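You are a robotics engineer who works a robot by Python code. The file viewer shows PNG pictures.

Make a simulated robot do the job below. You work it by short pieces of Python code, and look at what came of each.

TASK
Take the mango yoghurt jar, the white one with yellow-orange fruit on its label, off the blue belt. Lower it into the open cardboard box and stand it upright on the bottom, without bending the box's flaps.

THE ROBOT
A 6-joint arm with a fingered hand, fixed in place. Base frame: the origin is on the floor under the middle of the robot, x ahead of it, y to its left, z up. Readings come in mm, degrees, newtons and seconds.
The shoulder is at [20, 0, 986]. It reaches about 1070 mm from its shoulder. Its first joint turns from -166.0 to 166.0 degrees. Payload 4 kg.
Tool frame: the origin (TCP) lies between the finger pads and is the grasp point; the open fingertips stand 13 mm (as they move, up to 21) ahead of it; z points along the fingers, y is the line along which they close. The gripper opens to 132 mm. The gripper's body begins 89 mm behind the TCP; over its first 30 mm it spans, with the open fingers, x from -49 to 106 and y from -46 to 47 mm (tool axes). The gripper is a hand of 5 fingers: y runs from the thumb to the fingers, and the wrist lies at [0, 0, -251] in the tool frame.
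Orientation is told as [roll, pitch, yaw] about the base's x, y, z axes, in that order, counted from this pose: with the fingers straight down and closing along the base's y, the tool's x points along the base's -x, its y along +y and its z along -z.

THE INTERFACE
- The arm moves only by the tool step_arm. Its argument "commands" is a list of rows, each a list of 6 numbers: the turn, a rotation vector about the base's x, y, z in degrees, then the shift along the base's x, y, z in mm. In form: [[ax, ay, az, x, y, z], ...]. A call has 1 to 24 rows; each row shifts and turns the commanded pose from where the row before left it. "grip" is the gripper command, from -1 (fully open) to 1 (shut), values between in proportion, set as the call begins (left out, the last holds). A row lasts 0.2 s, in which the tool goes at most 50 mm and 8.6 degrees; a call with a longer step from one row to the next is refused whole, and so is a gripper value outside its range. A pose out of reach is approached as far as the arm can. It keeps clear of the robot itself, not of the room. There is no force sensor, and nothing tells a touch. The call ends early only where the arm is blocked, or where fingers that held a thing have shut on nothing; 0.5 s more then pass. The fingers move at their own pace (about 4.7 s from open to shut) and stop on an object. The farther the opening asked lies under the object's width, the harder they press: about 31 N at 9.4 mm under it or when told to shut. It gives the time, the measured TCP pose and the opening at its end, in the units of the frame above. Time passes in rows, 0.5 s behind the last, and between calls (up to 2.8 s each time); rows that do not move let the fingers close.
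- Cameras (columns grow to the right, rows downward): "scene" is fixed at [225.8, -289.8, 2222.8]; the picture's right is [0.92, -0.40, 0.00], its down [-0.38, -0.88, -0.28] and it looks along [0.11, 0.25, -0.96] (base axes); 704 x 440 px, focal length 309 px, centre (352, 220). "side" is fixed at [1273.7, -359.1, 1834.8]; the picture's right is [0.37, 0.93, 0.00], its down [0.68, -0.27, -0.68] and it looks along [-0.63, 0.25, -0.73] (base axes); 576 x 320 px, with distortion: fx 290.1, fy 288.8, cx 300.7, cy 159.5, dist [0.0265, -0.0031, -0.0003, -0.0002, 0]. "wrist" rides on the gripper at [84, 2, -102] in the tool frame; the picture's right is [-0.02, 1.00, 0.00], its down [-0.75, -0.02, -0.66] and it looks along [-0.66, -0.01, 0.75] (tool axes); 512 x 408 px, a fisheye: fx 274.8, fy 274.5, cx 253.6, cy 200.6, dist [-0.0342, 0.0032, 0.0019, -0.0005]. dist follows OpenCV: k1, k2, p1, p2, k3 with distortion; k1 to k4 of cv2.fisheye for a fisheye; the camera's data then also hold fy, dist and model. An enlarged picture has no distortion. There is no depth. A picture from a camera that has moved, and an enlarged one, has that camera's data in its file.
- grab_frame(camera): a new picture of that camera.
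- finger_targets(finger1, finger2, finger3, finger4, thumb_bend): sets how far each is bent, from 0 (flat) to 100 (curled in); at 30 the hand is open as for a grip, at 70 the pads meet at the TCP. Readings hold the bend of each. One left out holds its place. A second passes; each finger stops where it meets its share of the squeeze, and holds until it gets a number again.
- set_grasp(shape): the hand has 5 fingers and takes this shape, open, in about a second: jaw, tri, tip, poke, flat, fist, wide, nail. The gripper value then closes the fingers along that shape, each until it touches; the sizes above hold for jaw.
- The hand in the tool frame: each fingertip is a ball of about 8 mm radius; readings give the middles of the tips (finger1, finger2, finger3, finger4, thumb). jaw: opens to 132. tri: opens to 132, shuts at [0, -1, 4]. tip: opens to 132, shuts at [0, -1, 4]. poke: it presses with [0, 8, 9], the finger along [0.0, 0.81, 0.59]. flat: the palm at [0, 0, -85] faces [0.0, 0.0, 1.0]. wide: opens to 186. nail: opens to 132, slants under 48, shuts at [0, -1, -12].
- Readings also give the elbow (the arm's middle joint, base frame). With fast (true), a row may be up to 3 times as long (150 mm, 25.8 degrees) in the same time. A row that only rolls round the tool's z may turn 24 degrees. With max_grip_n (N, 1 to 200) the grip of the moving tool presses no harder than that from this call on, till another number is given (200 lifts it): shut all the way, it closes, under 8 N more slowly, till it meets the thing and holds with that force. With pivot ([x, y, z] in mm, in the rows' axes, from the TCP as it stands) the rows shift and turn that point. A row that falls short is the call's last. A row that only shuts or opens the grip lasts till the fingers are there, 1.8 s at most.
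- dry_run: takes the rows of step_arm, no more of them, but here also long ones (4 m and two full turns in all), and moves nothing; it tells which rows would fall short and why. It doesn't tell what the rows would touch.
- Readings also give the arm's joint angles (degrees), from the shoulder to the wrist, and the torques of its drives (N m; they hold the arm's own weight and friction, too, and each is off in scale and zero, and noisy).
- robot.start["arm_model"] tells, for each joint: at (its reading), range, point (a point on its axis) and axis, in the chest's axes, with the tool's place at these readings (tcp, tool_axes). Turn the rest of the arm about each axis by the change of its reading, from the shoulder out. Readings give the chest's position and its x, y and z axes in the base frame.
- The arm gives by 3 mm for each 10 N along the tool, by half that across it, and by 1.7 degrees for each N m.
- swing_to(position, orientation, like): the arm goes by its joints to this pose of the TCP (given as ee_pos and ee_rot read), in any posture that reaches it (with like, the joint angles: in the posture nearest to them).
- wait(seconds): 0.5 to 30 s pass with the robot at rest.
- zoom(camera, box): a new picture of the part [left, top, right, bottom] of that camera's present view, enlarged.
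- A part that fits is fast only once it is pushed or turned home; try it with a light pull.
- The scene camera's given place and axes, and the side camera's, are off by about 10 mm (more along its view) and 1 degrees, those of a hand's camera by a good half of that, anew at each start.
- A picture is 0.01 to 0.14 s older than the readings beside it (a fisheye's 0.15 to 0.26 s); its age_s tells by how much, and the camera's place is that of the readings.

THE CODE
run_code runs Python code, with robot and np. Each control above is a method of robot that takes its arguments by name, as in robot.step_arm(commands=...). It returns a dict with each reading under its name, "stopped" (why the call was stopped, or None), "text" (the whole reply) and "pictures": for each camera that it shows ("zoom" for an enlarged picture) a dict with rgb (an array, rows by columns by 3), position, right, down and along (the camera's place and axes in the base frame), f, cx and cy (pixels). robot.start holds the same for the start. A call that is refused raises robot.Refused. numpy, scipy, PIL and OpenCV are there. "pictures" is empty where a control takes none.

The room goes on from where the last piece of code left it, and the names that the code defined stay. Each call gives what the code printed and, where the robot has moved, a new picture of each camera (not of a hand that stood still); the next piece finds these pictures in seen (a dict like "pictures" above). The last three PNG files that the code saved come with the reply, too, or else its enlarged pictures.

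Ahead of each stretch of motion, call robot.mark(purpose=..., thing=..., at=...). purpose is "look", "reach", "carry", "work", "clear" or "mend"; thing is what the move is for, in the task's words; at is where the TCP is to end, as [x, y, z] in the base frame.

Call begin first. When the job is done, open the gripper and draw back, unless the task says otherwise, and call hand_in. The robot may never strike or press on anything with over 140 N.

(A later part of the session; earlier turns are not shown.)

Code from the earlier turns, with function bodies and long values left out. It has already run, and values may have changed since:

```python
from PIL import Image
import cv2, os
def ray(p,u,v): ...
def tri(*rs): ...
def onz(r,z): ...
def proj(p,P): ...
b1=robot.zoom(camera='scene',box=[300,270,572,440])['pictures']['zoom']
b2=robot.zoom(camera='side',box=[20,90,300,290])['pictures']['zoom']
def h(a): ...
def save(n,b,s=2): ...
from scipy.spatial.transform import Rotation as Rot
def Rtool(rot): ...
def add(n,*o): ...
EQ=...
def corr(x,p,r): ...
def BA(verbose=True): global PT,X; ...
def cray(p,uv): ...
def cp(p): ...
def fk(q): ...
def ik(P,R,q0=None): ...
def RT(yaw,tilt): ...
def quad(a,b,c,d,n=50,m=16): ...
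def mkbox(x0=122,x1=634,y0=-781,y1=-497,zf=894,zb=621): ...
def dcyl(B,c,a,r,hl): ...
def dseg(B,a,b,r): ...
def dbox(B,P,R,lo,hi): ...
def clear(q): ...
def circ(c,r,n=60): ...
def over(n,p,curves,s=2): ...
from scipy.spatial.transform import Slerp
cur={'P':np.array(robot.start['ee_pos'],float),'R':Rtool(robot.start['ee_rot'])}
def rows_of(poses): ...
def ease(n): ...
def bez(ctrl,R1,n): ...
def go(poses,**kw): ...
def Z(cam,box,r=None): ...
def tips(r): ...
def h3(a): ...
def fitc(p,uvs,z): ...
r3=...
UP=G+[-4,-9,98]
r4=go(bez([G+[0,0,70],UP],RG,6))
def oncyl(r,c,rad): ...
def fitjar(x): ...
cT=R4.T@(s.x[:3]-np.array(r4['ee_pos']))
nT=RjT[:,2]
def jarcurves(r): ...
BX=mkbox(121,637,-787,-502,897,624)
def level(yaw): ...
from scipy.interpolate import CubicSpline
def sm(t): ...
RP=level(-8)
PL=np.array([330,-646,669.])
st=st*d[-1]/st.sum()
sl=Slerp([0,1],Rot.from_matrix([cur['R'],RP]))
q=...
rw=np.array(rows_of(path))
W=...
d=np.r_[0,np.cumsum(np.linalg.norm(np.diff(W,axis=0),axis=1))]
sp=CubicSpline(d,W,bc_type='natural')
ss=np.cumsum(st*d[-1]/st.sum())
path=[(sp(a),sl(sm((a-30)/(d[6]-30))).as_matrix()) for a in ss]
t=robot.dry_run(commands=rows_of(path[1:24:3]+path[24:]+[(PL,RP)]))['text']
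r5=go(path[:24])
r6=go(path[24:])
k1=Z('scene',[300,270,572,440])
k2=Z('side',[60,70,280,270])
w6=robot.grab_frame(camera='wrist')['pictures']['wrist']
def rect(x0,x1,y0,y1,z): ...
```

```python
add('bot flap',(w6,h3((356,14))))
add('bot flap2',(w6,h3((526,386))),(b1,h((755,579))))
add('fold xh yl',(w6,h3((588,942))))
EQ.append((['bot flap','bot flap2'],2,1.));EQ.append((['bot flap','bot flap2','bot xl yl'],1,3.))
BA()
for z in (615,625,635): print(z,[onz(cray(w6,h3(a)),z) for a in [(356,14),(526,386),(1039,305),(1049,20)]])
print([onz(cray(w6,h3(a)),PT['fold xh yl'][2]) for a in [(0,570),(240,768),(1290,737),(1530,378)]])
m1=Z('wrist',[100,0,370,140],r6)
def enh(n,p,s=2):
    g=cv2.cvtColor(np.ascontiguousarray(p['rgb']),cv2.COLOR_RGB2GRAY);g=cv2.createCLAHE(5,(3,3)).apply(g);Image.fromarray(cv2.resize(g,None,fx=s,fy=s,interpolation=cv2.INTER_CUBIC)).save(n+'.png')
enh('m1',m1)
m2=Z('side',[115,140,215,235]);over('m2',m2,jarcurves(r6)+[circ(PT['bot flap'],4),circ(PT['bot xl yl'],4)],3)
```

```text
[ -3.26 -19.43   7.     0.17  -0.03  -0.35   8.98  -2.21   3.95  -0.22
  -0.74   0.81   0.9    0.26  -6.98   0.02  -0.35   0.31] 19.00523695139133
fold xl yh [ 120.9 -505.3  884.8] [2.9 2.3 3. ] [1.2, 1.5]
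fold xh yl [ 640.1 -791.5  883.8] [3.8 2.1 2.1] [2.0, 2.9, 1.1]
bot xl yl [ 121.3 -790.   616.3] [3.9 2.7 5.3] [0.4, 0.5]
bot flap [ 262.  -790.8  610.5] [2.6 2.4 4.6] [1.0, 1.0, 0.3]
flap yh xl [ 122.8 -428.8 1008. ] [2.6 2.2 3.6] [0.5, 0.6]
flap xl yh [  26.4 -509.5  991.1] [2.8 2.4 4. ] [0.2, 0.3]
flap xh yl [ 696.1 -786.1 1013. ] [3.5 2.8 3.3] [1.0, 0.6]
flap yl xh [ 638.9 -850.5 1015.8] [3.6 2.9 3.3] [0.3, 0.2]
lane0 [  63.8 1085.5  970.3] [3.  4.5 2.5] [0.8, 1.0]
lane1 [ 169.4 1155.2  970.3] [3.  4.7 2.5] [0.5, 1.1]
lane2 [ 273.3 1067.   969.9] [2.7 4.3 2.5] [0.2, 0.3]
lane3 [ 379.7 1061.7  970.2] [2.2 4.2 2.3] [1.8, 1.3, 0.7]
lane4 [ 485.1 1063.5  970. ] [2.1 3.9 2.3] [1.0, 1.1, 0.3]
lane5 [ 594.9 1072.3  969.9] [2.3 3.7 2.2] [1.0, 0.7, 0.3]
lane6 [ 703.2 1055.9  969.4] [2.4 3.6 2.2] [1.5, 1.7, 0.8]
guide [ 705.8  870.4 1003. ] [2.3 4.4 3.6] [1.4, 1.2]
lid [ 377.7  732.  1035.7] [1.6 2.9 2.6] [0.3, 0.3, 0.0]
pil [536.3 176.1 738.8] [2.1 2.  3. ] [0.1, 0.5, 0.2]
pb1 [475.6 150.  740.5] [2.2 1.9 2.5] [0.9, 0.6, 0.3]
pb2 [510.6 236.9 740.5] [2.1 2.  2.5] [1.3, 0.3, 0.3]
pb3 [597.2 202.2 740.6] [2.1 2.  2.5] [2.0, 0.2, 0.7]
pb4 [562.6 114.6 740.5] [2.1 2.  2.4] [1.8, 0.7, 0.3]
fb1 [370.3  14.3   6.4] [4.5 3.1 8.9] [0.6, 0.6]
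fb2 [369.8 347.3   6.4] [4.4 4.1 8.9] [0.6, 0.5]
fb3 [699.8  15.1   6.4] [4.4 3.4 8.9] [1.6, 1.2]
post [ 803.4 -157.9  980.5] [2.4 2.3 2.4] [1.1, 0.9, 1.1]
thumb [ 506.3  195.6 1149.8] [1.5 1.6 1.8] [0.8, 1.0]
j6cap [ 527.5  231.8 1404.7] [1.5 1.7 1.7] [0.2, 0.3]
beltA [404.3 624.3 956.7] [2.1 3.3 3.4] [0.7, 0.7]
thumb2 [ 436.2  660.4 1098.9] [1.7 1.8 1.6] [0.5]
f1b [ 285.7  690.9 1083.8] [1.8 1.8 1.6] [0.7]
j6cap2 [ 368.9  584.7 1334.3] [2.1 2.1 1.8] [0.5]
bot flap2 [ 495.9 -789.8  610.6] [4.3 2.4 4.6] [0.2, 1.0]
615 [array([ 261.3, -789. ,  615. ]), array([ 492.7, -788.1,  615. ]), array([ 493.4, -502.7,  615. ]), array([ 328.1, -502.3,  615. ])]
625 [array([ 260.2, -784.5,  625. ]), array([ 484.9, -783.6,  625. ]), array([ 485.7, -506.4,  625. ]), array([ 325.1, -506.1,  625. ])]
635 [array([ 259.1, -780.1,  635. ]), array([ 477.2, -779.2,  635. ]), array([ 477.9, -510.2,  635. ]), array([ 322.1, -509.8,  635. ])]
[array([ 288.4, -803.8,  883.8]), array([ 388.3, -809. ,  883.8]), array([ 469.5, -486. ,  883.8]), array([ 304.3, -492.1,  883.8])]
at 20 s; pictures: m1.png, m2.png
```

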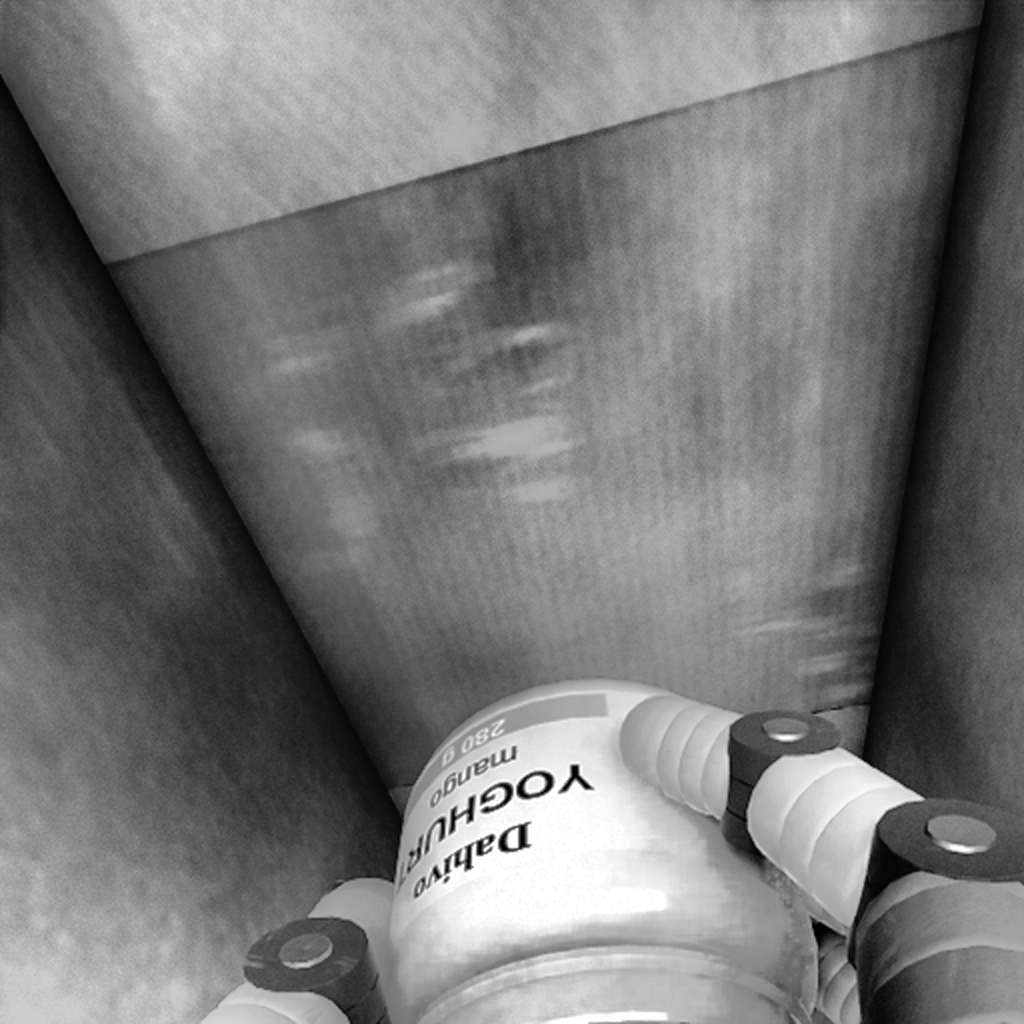

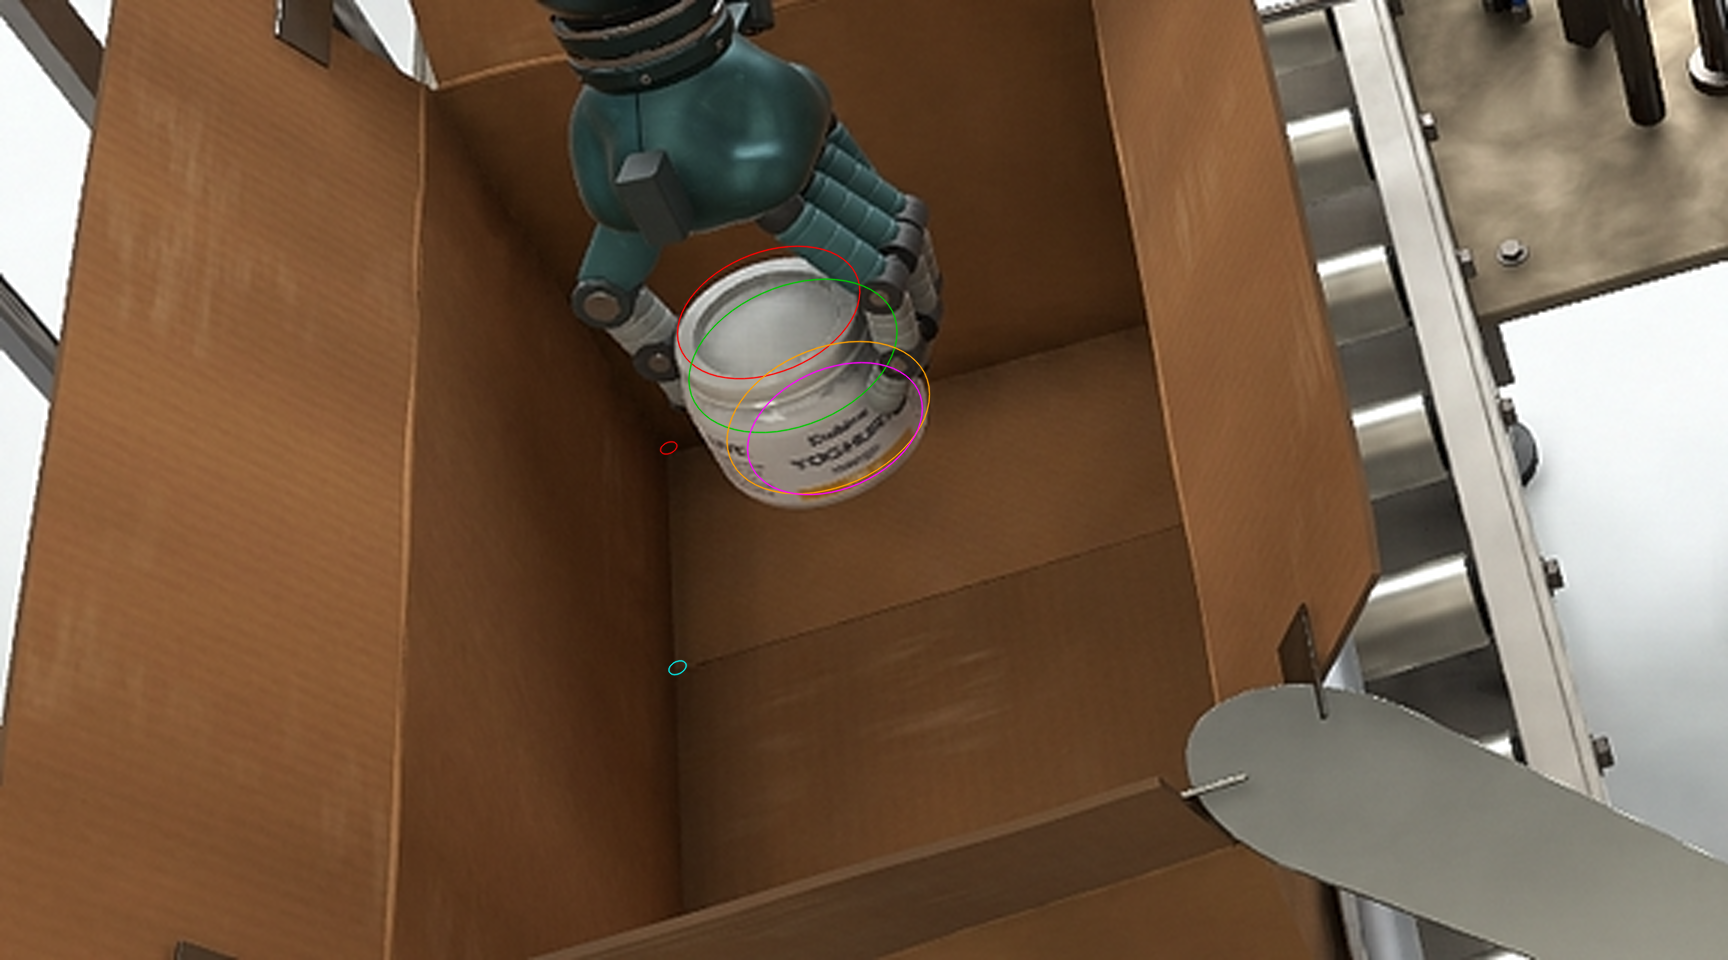

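```python
robot.mark(purpose='carry',thing='mango yoghurt jar',at=[325,-646,662])
r7=go(bez([[325,-646,695]],RP,7))
n1=Z('wrist',[0,0,512,300],r7);n2=Z('side',[110,70,250,230]);n3=Z('scene',[310,290,500,430])
w7=robot.grab_frame(camera='wrist')['pictures']['wrist'];w7['cam']='wrist';w7['Rt']=Rtool(r7['ee_rot'])
enh('w7',w7,3);save('n2',n2,3);save('n3',n3)
```

```text
time: 21.7
ee_pos: [324.7, -646.4, 696.5]
ee_rot: [3.3, -14.6, -8.7]
gripper_width: 59.7
shape: jaw
bend: [68.0, 52.0, 49.0, 52.0, 48.0]
fingertips: [[34.9, 10.2, 5.6], [12.2, 36.6, 5.0], [-12.2, 43.2, 4.9], [-34.7, 36.3, 5.8], [0.3, -47.9, 3.1]]
joint angles: [72.0, 61.7, 0.0, 74.4, -18.8, 38.8, -141.2]
joint torques: [2.44, -34.6, 0.58, -5.4, -0.43, -0.28, -0.07]
elbow: [147.6, -399.6, 1166.0]
joints allow a turn about the tool's z of: [310.0, -30.0]
chest position: [0.3, -0.9, 985.5]
chest axes: [[1.0, 0.0, 0.0], [0.0, 1.0, 0.0], [0.0, 0.0, 1.0]]
stopped None
at 22 s; pictures: scene, wrist, side, w7.png, n2.png, n3.png
```

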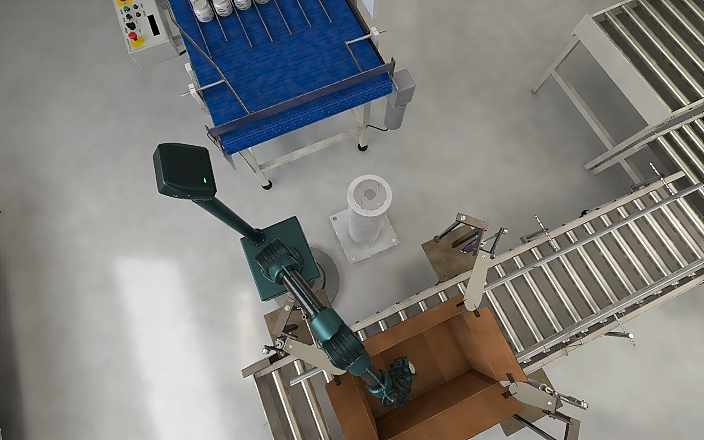

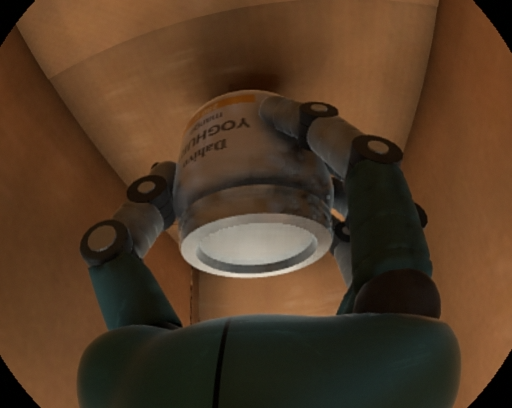

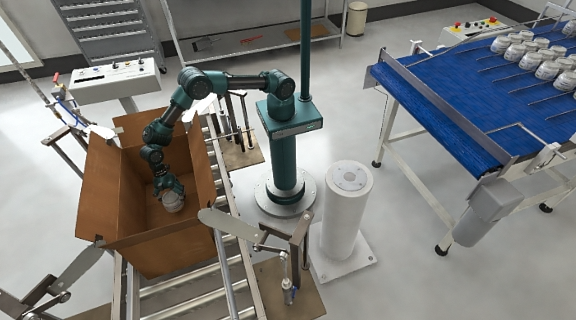

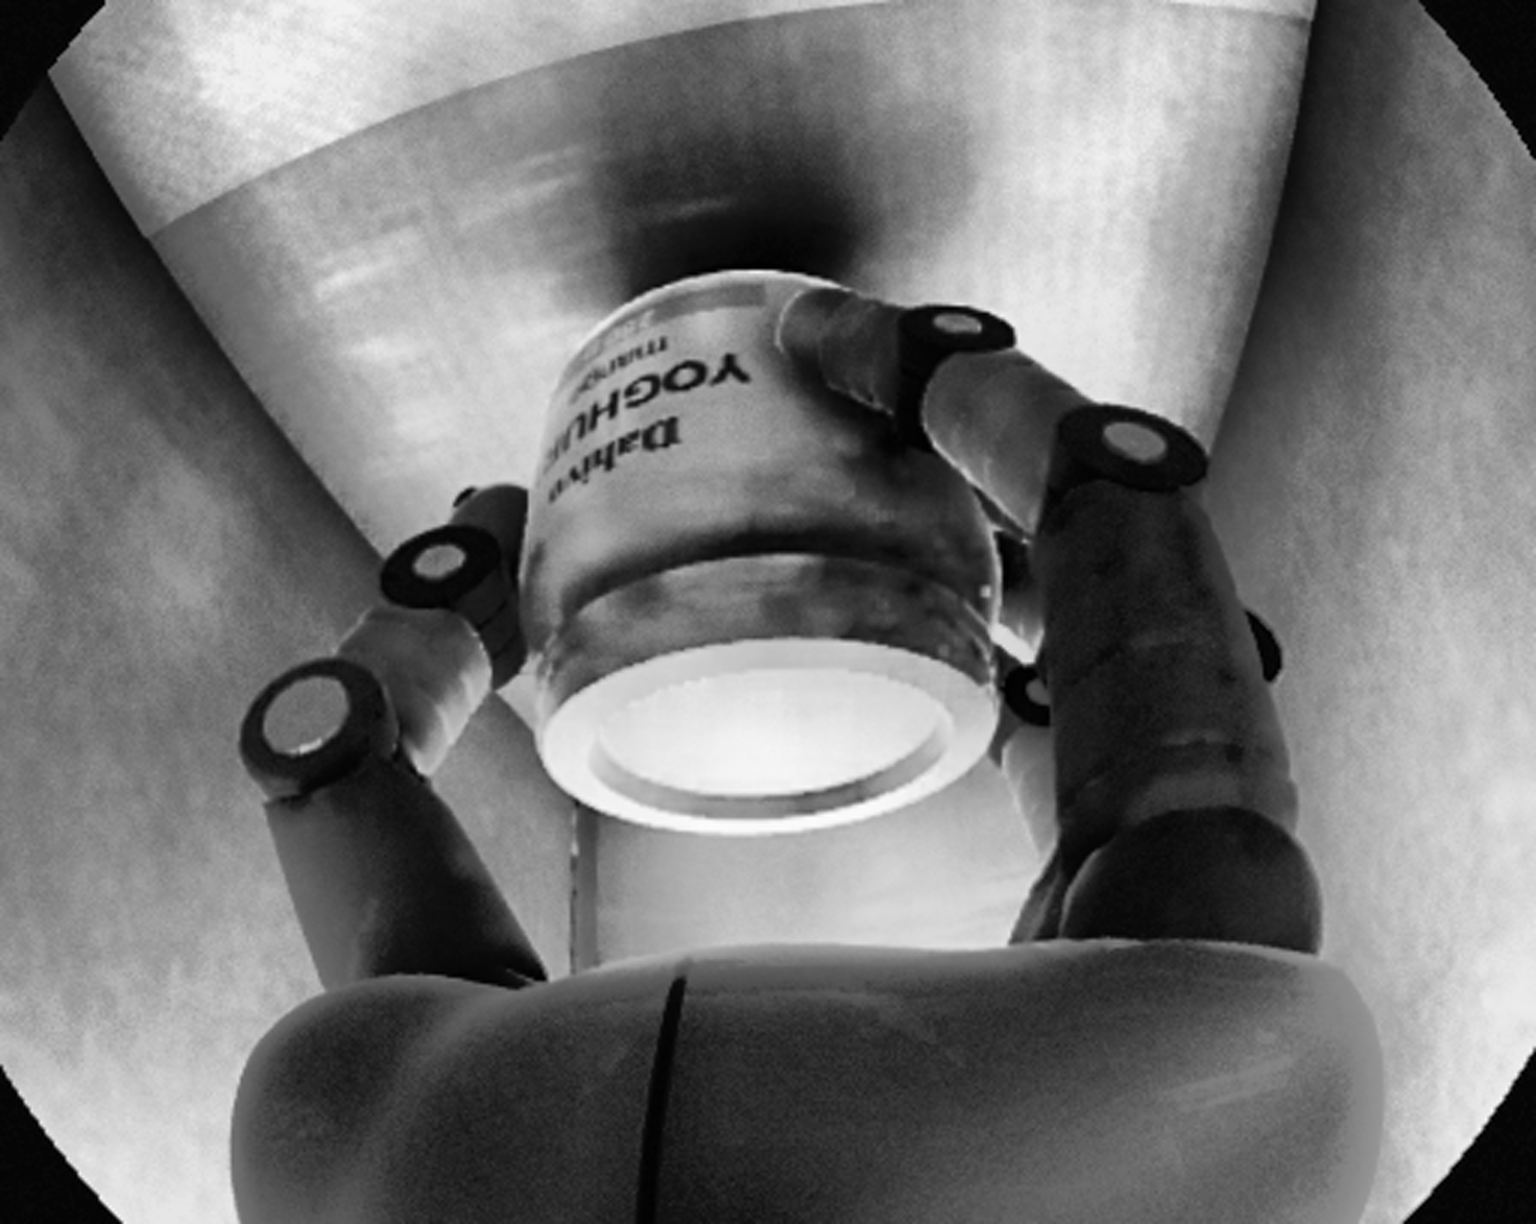

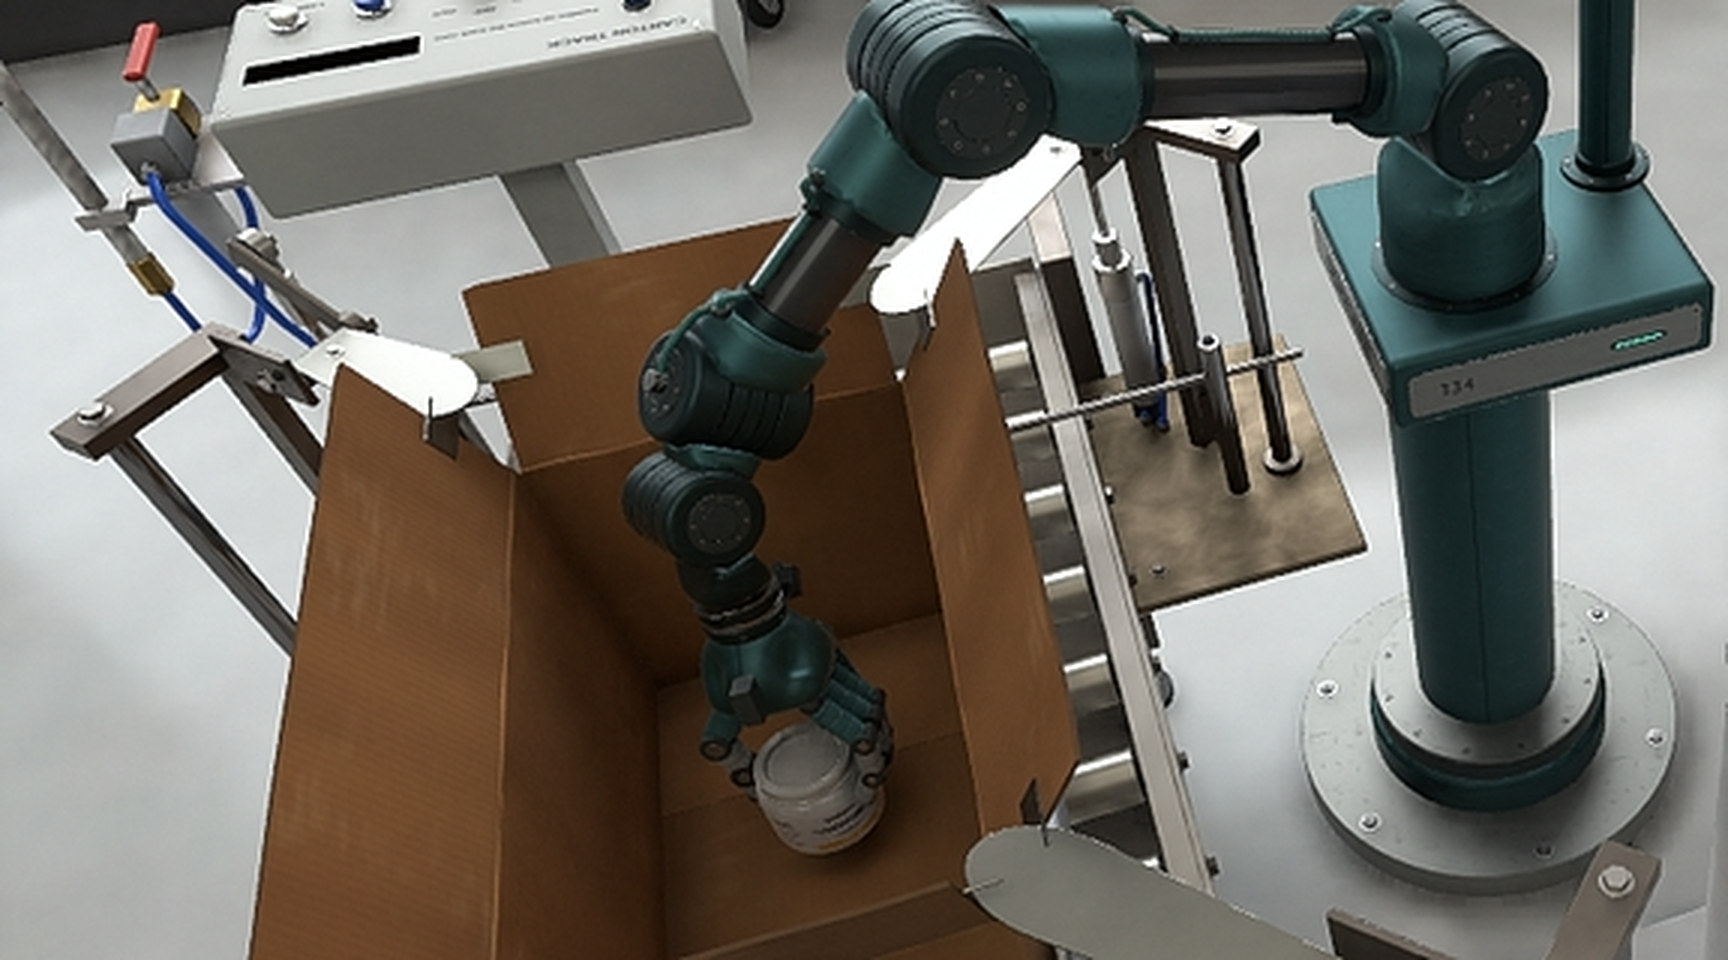

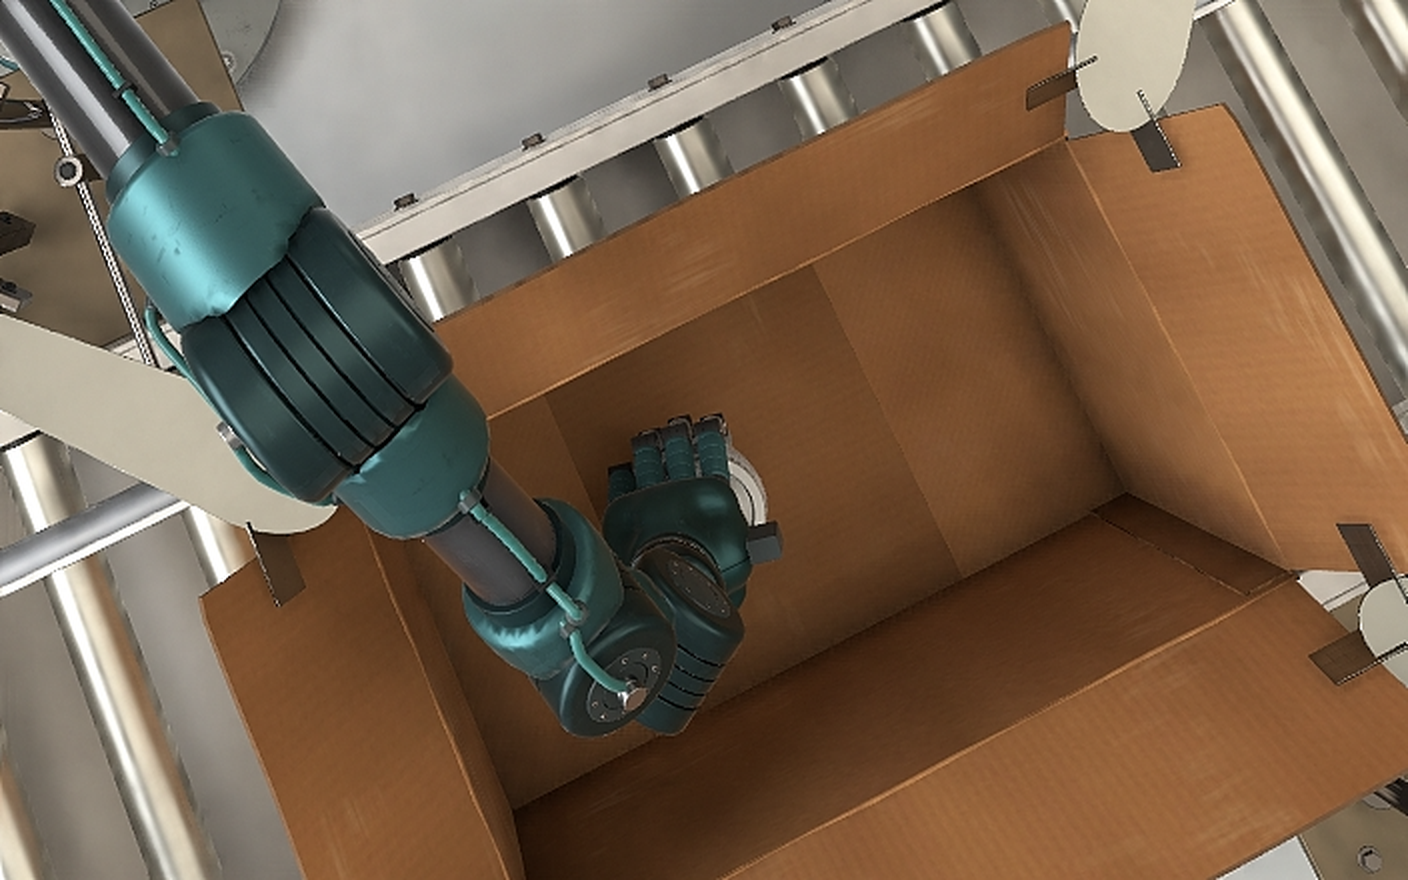

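```python
for a,b in [((106,263),(151,238)),((980,27),(1313,19))]:
    print(tri(cray(m1,h(a)),cray(w7,h3(b))),tri(ray(m1,*h(a)),ray(w7,*h3(b))))
add('bot flap',(m1,h((106,263))),(w7,h3((151,238))))
add('bot flap3',(m1,h((980,27))),(w7,h3((1313,19))))
EQ.append((['bot flap','bot flap3'],2,1.))
_,_,pp,aa=fk(r7['joint angles'])
print('j6 face',proj(cp(n2),np.array(r7['ee_pos'])-251.3*Rtool(r7['ee_rot'])[:,2]+37*aa[5])*3)
BA(False)
for n in ('bot flap','bot flap2','bot flap3','beltA','lid','flap yh xl','fold xl yh','fold xh yl'):print(n,PT[n].round(1))
print('jar low now',jarcurves(r7)[3][:,2].min(),jarcurves(r7)[3][:,2].max(),'on belt',jarcurves(r3)[3][:,2].min())
BX=mkbox(121,639,-790,-503,888,615)
for z in (670,655): q,e=ik(np.array([325,-646,z]),RP,r7['joint angles']);print(clear(q))
```

```text
(array([ 262.9, -789.2,  612.9]), [0.2, 0.2]) (array([ 264.8, -788.9,  606.7]), [0.7, 0.7])
(array([ 262.1, -500.5,  610.3]), [0.3, 0.3]) (array([ 262.2, -501.2,  604.5]), [0.2, 0.2])
j6 face [[715.72175841 513.0936844 ]]
[-3.980e+00 -1.986e+01  6.670e+00  1.800e-01 -8.000e-02 -3.400e-01
  8.910e+00 -2.350e+00  4.180e+00 -2.100e-01 -7.600e-01  8.200e-01
  1.070e+00  7.000e-02 -6.600e+00  1.000e-02 -4.200e-01  2.900e-01] 20.70666842850677
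bot flap [ 263.3 -790.3  611.3]
bot flap2 [ 495.8 -789.6  611.3]
bot flap3 [ 261.8 -501.3  610.9]
beltA [404.4 624.2 956.8]
lid [ 377.8  731.9 1035.6]
flap yh xl [ 123.1 -428.9 1007.7]
fold xl yh [ 121.4 -505.4  884.7]
fold xh yl [ 640.5 -791.6  883.8]
jar low now 650.7108963889731 650.8025158350991 on belt 955.6960873594327
{'up': 82, 'elb': 77, 'fore': 40, 'j5': 61, 'j6': 77, 'hand': 43, 'fing': 49}
{'up': 71, 'elb': 66, 'fore': 33, 'j5': 53, 'j6': 74, 'hand': 44, 'fing': 49}
at 22 s; pictures: none, as the robot has not moved
```

```python
ref=Z('wrist',[150,70,360,290],r7)
robot.mark(purpose='carry',thing='mango yoghurt jar',at=[325,-646,653])
r8=go([(np.array([325,-646,z],float),RP) for z in (686,675,666,660,656,653)])
p1=Z('wrist',[150,70,360,290],r8);p2=Z('side',[140,165,215,230])
w8=robot.grab_frame(camera='wrist')['pictures']['wrist'];w8['cam']='wrist';w8['Rt']=Rtool(r8['ee_rot'])
def gray(p): return cv2.cvtColor(np.ascontiguousarray(p['rgb']),cv2.COLOR_RGB2GRAY)
tm=gray(ref)[115:215,130:255];m=cv2.matchTemplate(gray(p1),tm,cv2.TM_CCOEFF_NORMED);print(cv2.minMaxLoc(m),(130,115))
Image.fromarray(np.hstack([ref['rgb'],p1['rgb']])).save('cmp.png');enh('w8',w8,3);save('p2',p2)
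```

```text
time: 23.2
ee_pos: [325.2, -645.7, 661.1]
ee_rot: [3.3, -14.5, -8.7]
gripper_width: 59.1
shape: jaw
bend: [68.0, 52.0, 49.0, 52.0, 49.0]
fingertips: [[34.9, 10.2, 5.6], [12.2, 36.6, 5.0], [-12.2, 43.2, 4.9], [-34.7, 36.3, 5.8], [0.3, -47.9, 3.1]]
joint angles: [71.9, 65.0, 0.0, 73.4, -18.2, 36.7, -142.1]
joint torques: [3.08, -24.22, 0.75, -1.37, 0.95, -0.01, -0.01]
elbow: [152.2, -406.3, 1143.1]
joints allow a turn about the tool's z of: [310.0, -30.0]
chest position: [0.2, -0.7, 985.5]
chest axes: [[1.0, 0.0, 0.0001], [0.0, 1.0, -0.0002], [-0.0001, 0.0002, 1.0]]
stopped None
(-0.3667919337749481, 0.5596479177474976, (0, 1), (130, 117)) (130, 115)
at 23 s; pictures: scene, wrist, side, cmp.png, w8.png, p2.png
```

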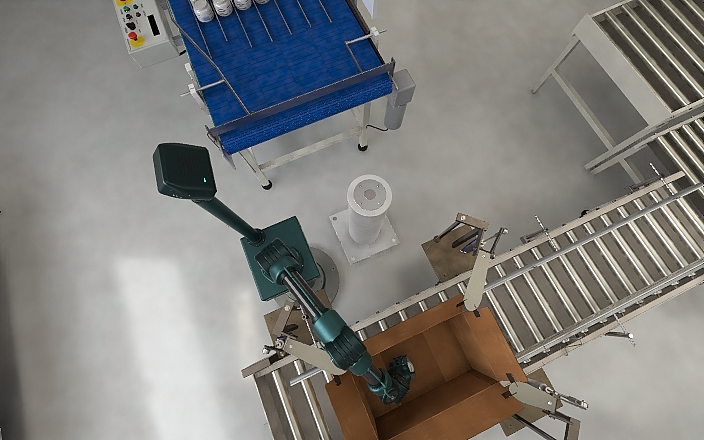

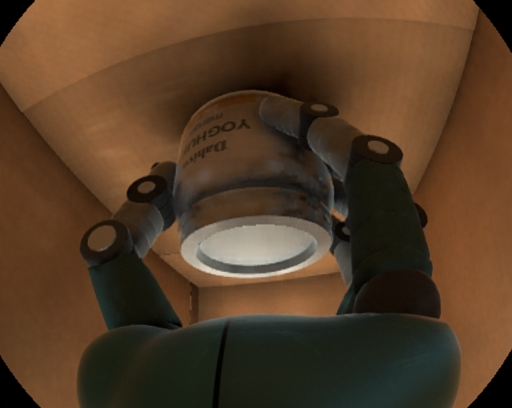

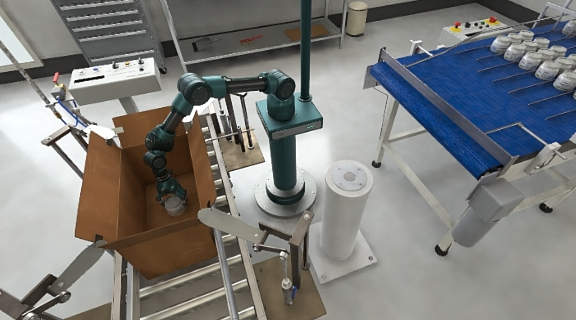

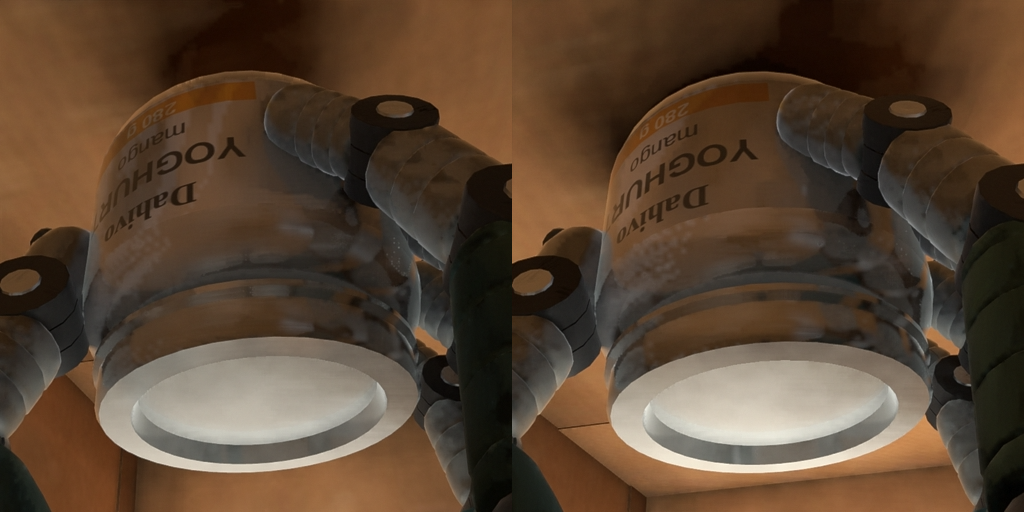

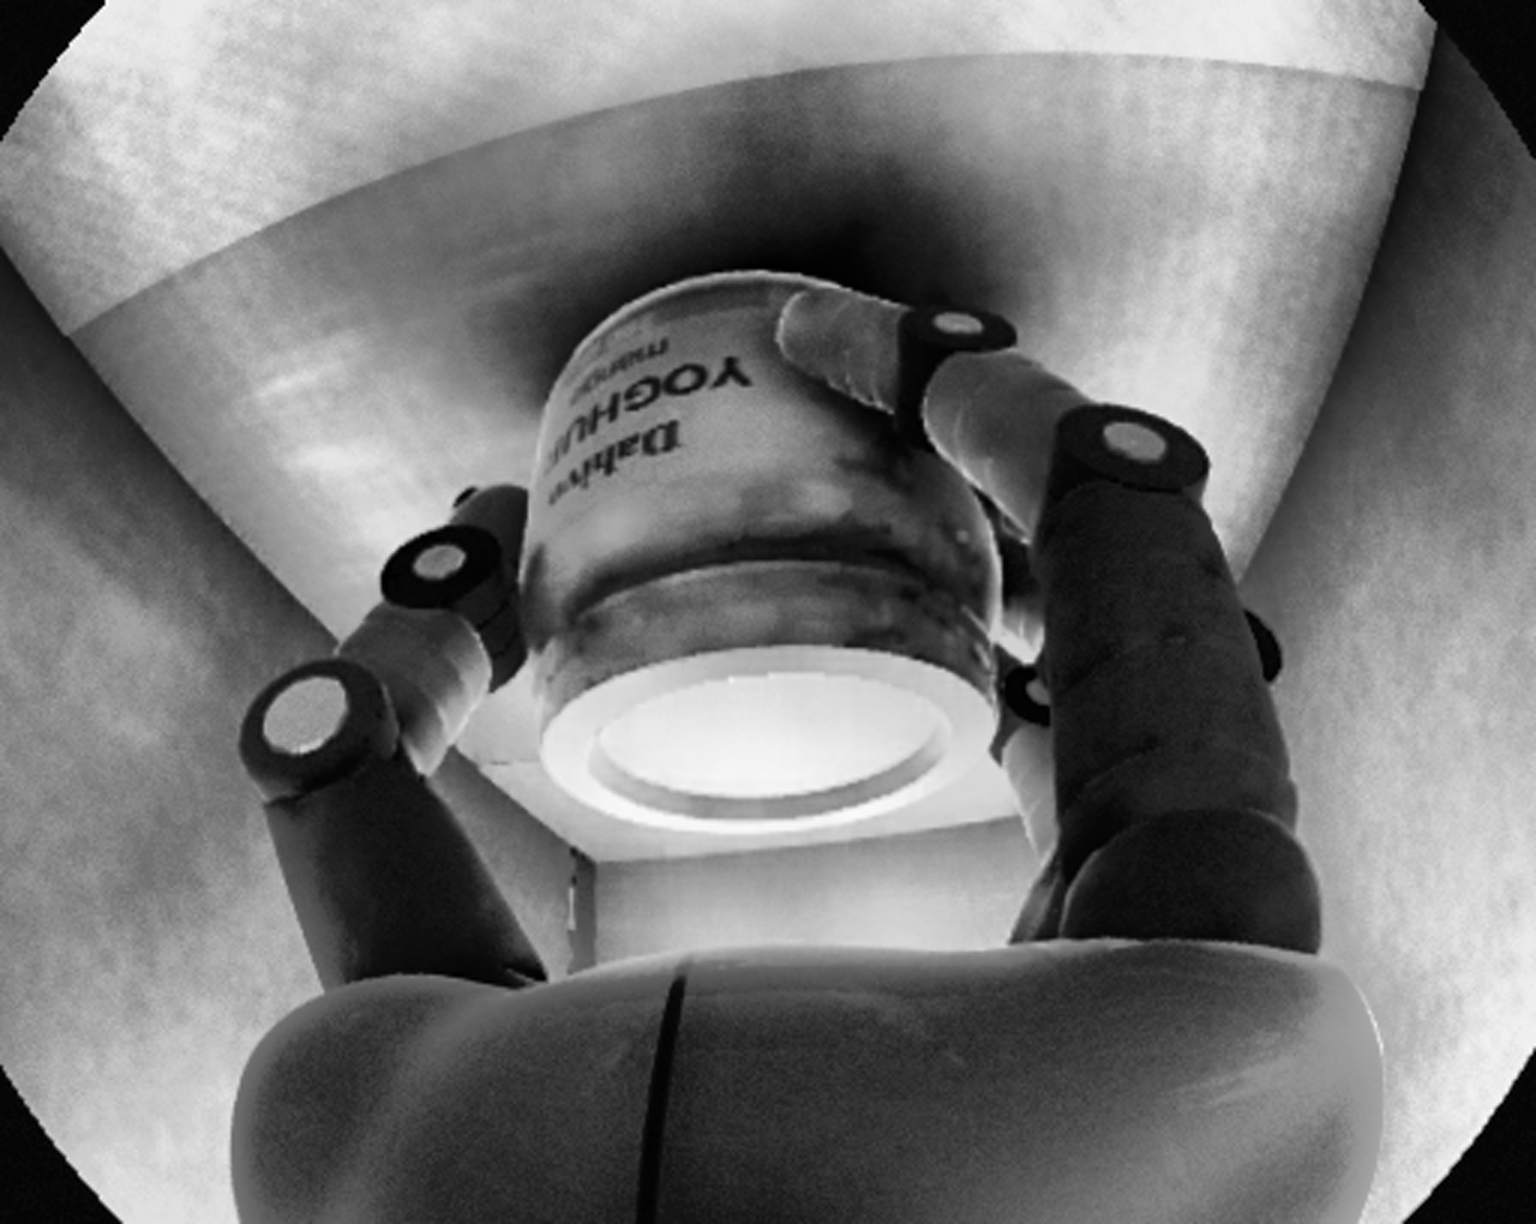

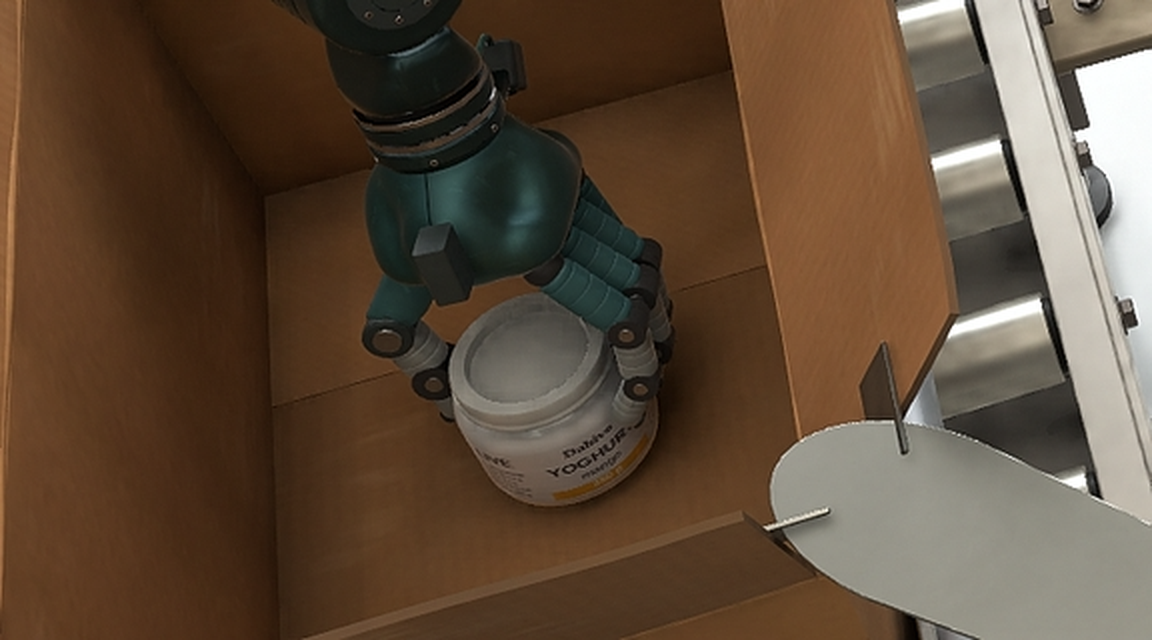

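```python
END=np.array([325,-490,1150.])
robot.mark(purpose='clear',thing='mango yoghurt jar',at=END.tolist())
r9=go([(np.array([325,-646,659.]),RP)]*8,grip=-0.75)
W=np.array([cur['P'],[322,-646,780],[322,-642,890],[320,-618,985],[318,-560,1075],END])
d=np.r_[0,np.cumsum(np.linalg.norm(np.diff(W,axis=0),axis=1))];sp=CubicSpline(d,W,bc_type='natural')
st=np.r_[12,24,36,[46]*9,34,16];out=[(sp(a),RP) for a in np.cumsum(st*d[-1]/st.sum())]
q=r9['joint angles']
for p,R in out: q,e=ik(p,R,q);print(p.round(0),q.round(0),round(e,1),min(clear(q).values()))
print(robot.dry_run(commands=rows_of(out))['text'])
p3=Z('side',[140,165,215,230]);save('p3',p3)
```

```text
time: 25.3
ee_pos: [324.0, -644.3, 659.4]
ee_rot: [3.3, -14.6, -8.7]
gripper_width: 117.9
shape: jaw
bend: [35.0, 35.0, 35.0, 35.0, 34.0]
fingertips: [[34.8, 66.0, 6.2], [12.3, 66.4, 4.8], [-11.6, 66.9, 5.3], [-34.9, 65.8, 5.0], [0.1, -71.1, 3.4]]
joint angles: [71.9, 64.9, 0.0, 73.7, -18.1, 36.3, -142.1]
joint torques: [1.61, -34.58, 0.12, -5.56, -0.37, -0.14, 0.07]
elbow: [152.0, -409.0, 1143.6]
joints allow a turn about the tool's z of: [310.0, -30.0]
chest position: [0.3, -0.9, 985.5]
chest axes: [[1.0, 0.0, 0.0], [0.0, 1.0, 0.0], [0.0, 0.0, 1.0]]
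stopped None
[ 325. -646.  671.] [  72.   64.    0.   74.  -18.   37. -142.] 0.0 41
[ 324. -646.  695.] [  72.   62.    0.   75.  -19.   38. -141.] 0.0 43
[ 323. -646.  731.] [  72.   59.    0.   75.  -19.   41. -140.] 0.0 42
[ 322. -646.  778.] [  72.   55.    0.   75.  -21.   45. -139.] 0.0 49
[ 322. -646.  824.] [  73.   52.    0.   74.  -22.   49. -136.] 0.0 50
[ 322. -644.  870.] [  73.   49.    0.   72.  -25.   53. -134.] 0.0 52
[ 322. -638.  916.] [  73.   46.    0.   70.  -28.   58. -130.] 0.0 46
[ 321. -627.  961.] [  73.   43.    0.   69.  -32.   61. -126.] 0.0 53
[ 319. -609. 1004.] [  73.   39.    0.   69.  -35.   64. -122.] 0.0 60
[ 318. -585. 1043.] [  73.   35.    0.   70.  -39.   67. -117.] 0.0 61
[ 318. -556. 1080.] [  73.   31.    0.   71.  -44.   69. -112.] 0.0 58
[ 321. -525. 1114.] [  72.   27.    0.   72.  -49.   71. -106.] 0.0 76
[ 324. -501. 1139.] [  72.   25.    0.   72.  -54.   72. -100.] 0.0 99
[ 325. -490. 1150.] [ 72.  24.   0.  71. -58.  73. -96.] 0.0 110
every row is in reach
fingertips at the last pose, as now bent (base frame): [[302.0, -419.0, 1140.0], [324.0, -422.0, 1147.0], [347.0, -426.0, 1153.0], [369.0, -429.0, 1159.0], [316.0, -559.0, 1145.0]]
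at 25 s; pictures: scene, wrist, side, p3.png
```

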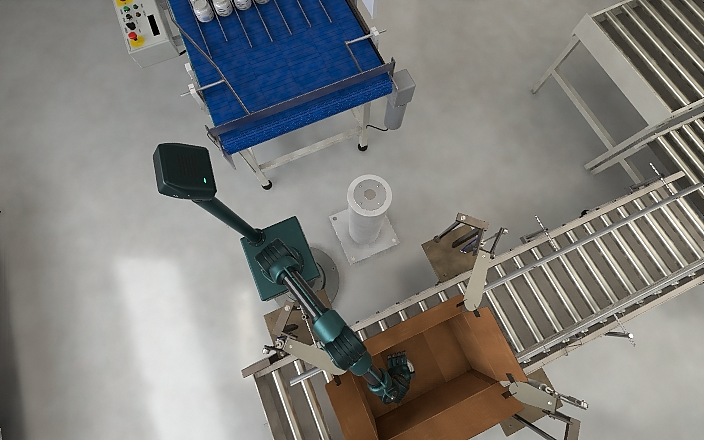

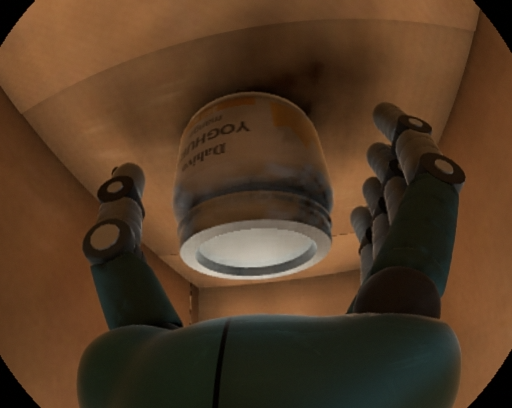

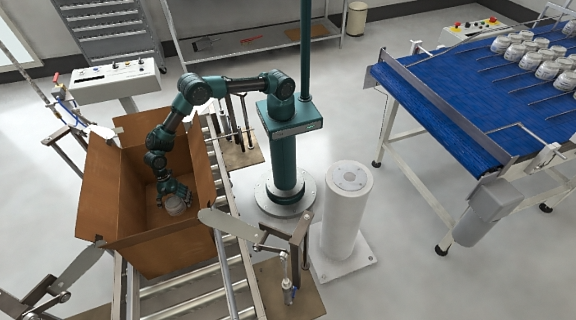

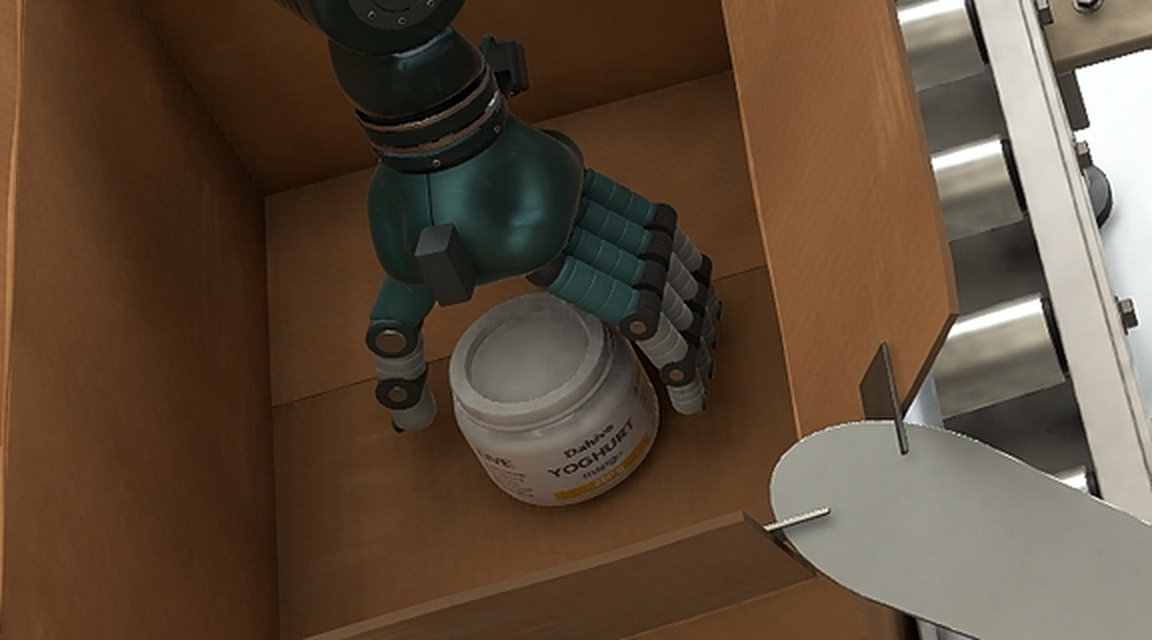

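```python
robot.mark(purpose='clear',thing='mango yoghurt jar',at=END.tolist())
r10=go(out,grip=-1)
q1=Z('scene',[300,270,572,440]);q2=Z('side',[20,90,300,290])
Image.fromarray(np.hstack([b1['rgb'],q1['rgb']])).save('q1.png');Image.fromarray(np.hstack([b2['rgb'],q2['rgb']])).save('q2.png')
```

```text
time: 28.7
ee_pos: [325.3, -490.1, 1151.1]
ee_rot: [3.2, -14.6, -8.8]
gripper_width: 131.8
shape: jaw
bend: [30.0, 30.0, 30.0, 30.0, 29.0]
fingertips: [[35.1, 73.5, 5.2], [11.6, 73.8, 4.9], [-11.8, 73.1, 5.1], [-35.0, 74.4, 5.2], [-0.7, -75.7, 2.7]]
joint angles: [71.4, 24.5, 0.0, 70.6, -58.5, 73.1, -95.2]
joint torques: [2.56, -23.61, 0.69, -7.21, 0.06, -0.5, -0.01]
elbow: [92.3, -212.6, 1381.5]
joints allow a turn about the tool's z of: [270.0, -80.0]
chest position: [0.3, -0.8, 985.5]
chest axes: [[1.0, 0.0, 0.0], [0.0, 1.0, 0.0], [0.0, 0.0, 1.0]]
stopped None
at 29 s; pictures: scene, wrist, side, q1.png, q2.png
```

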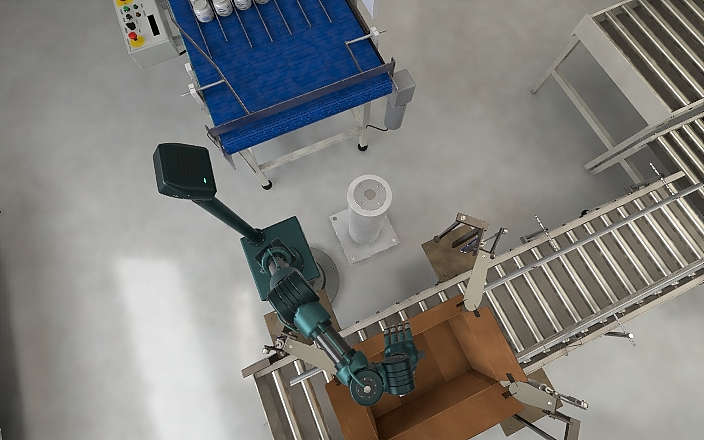

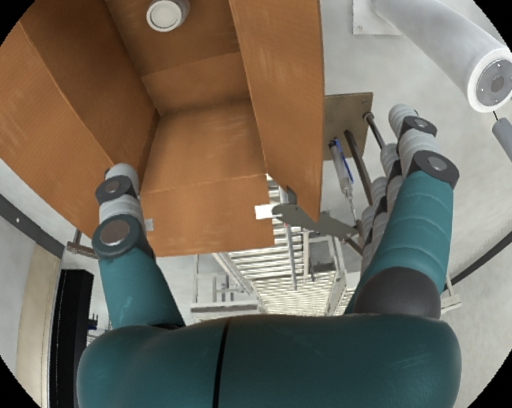

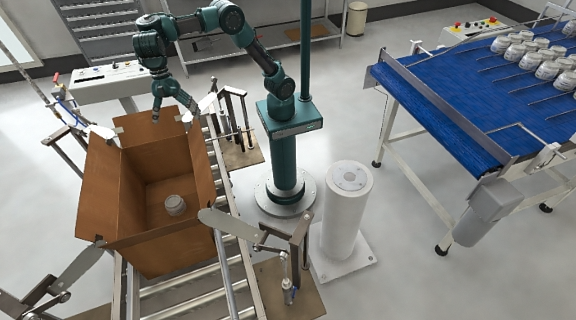

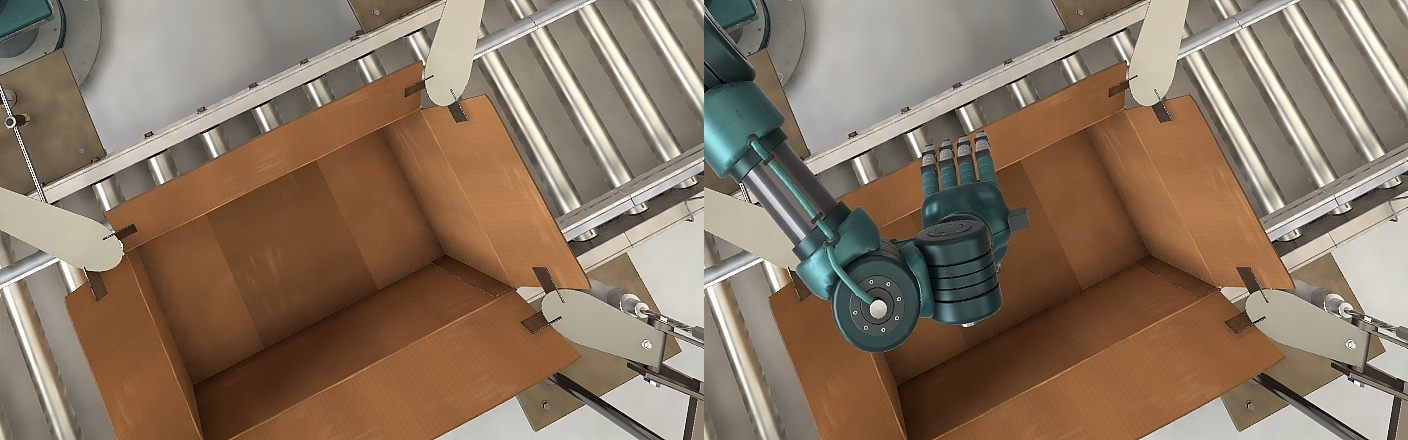

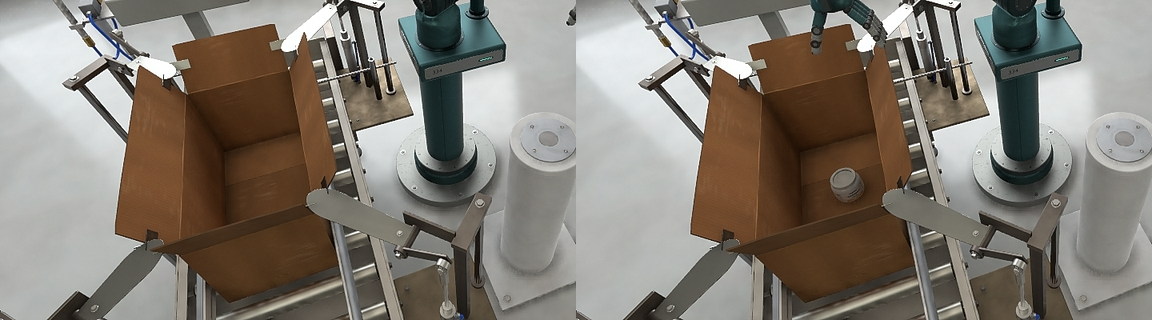

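Request:
hand_in()

```text
Handed in.
```

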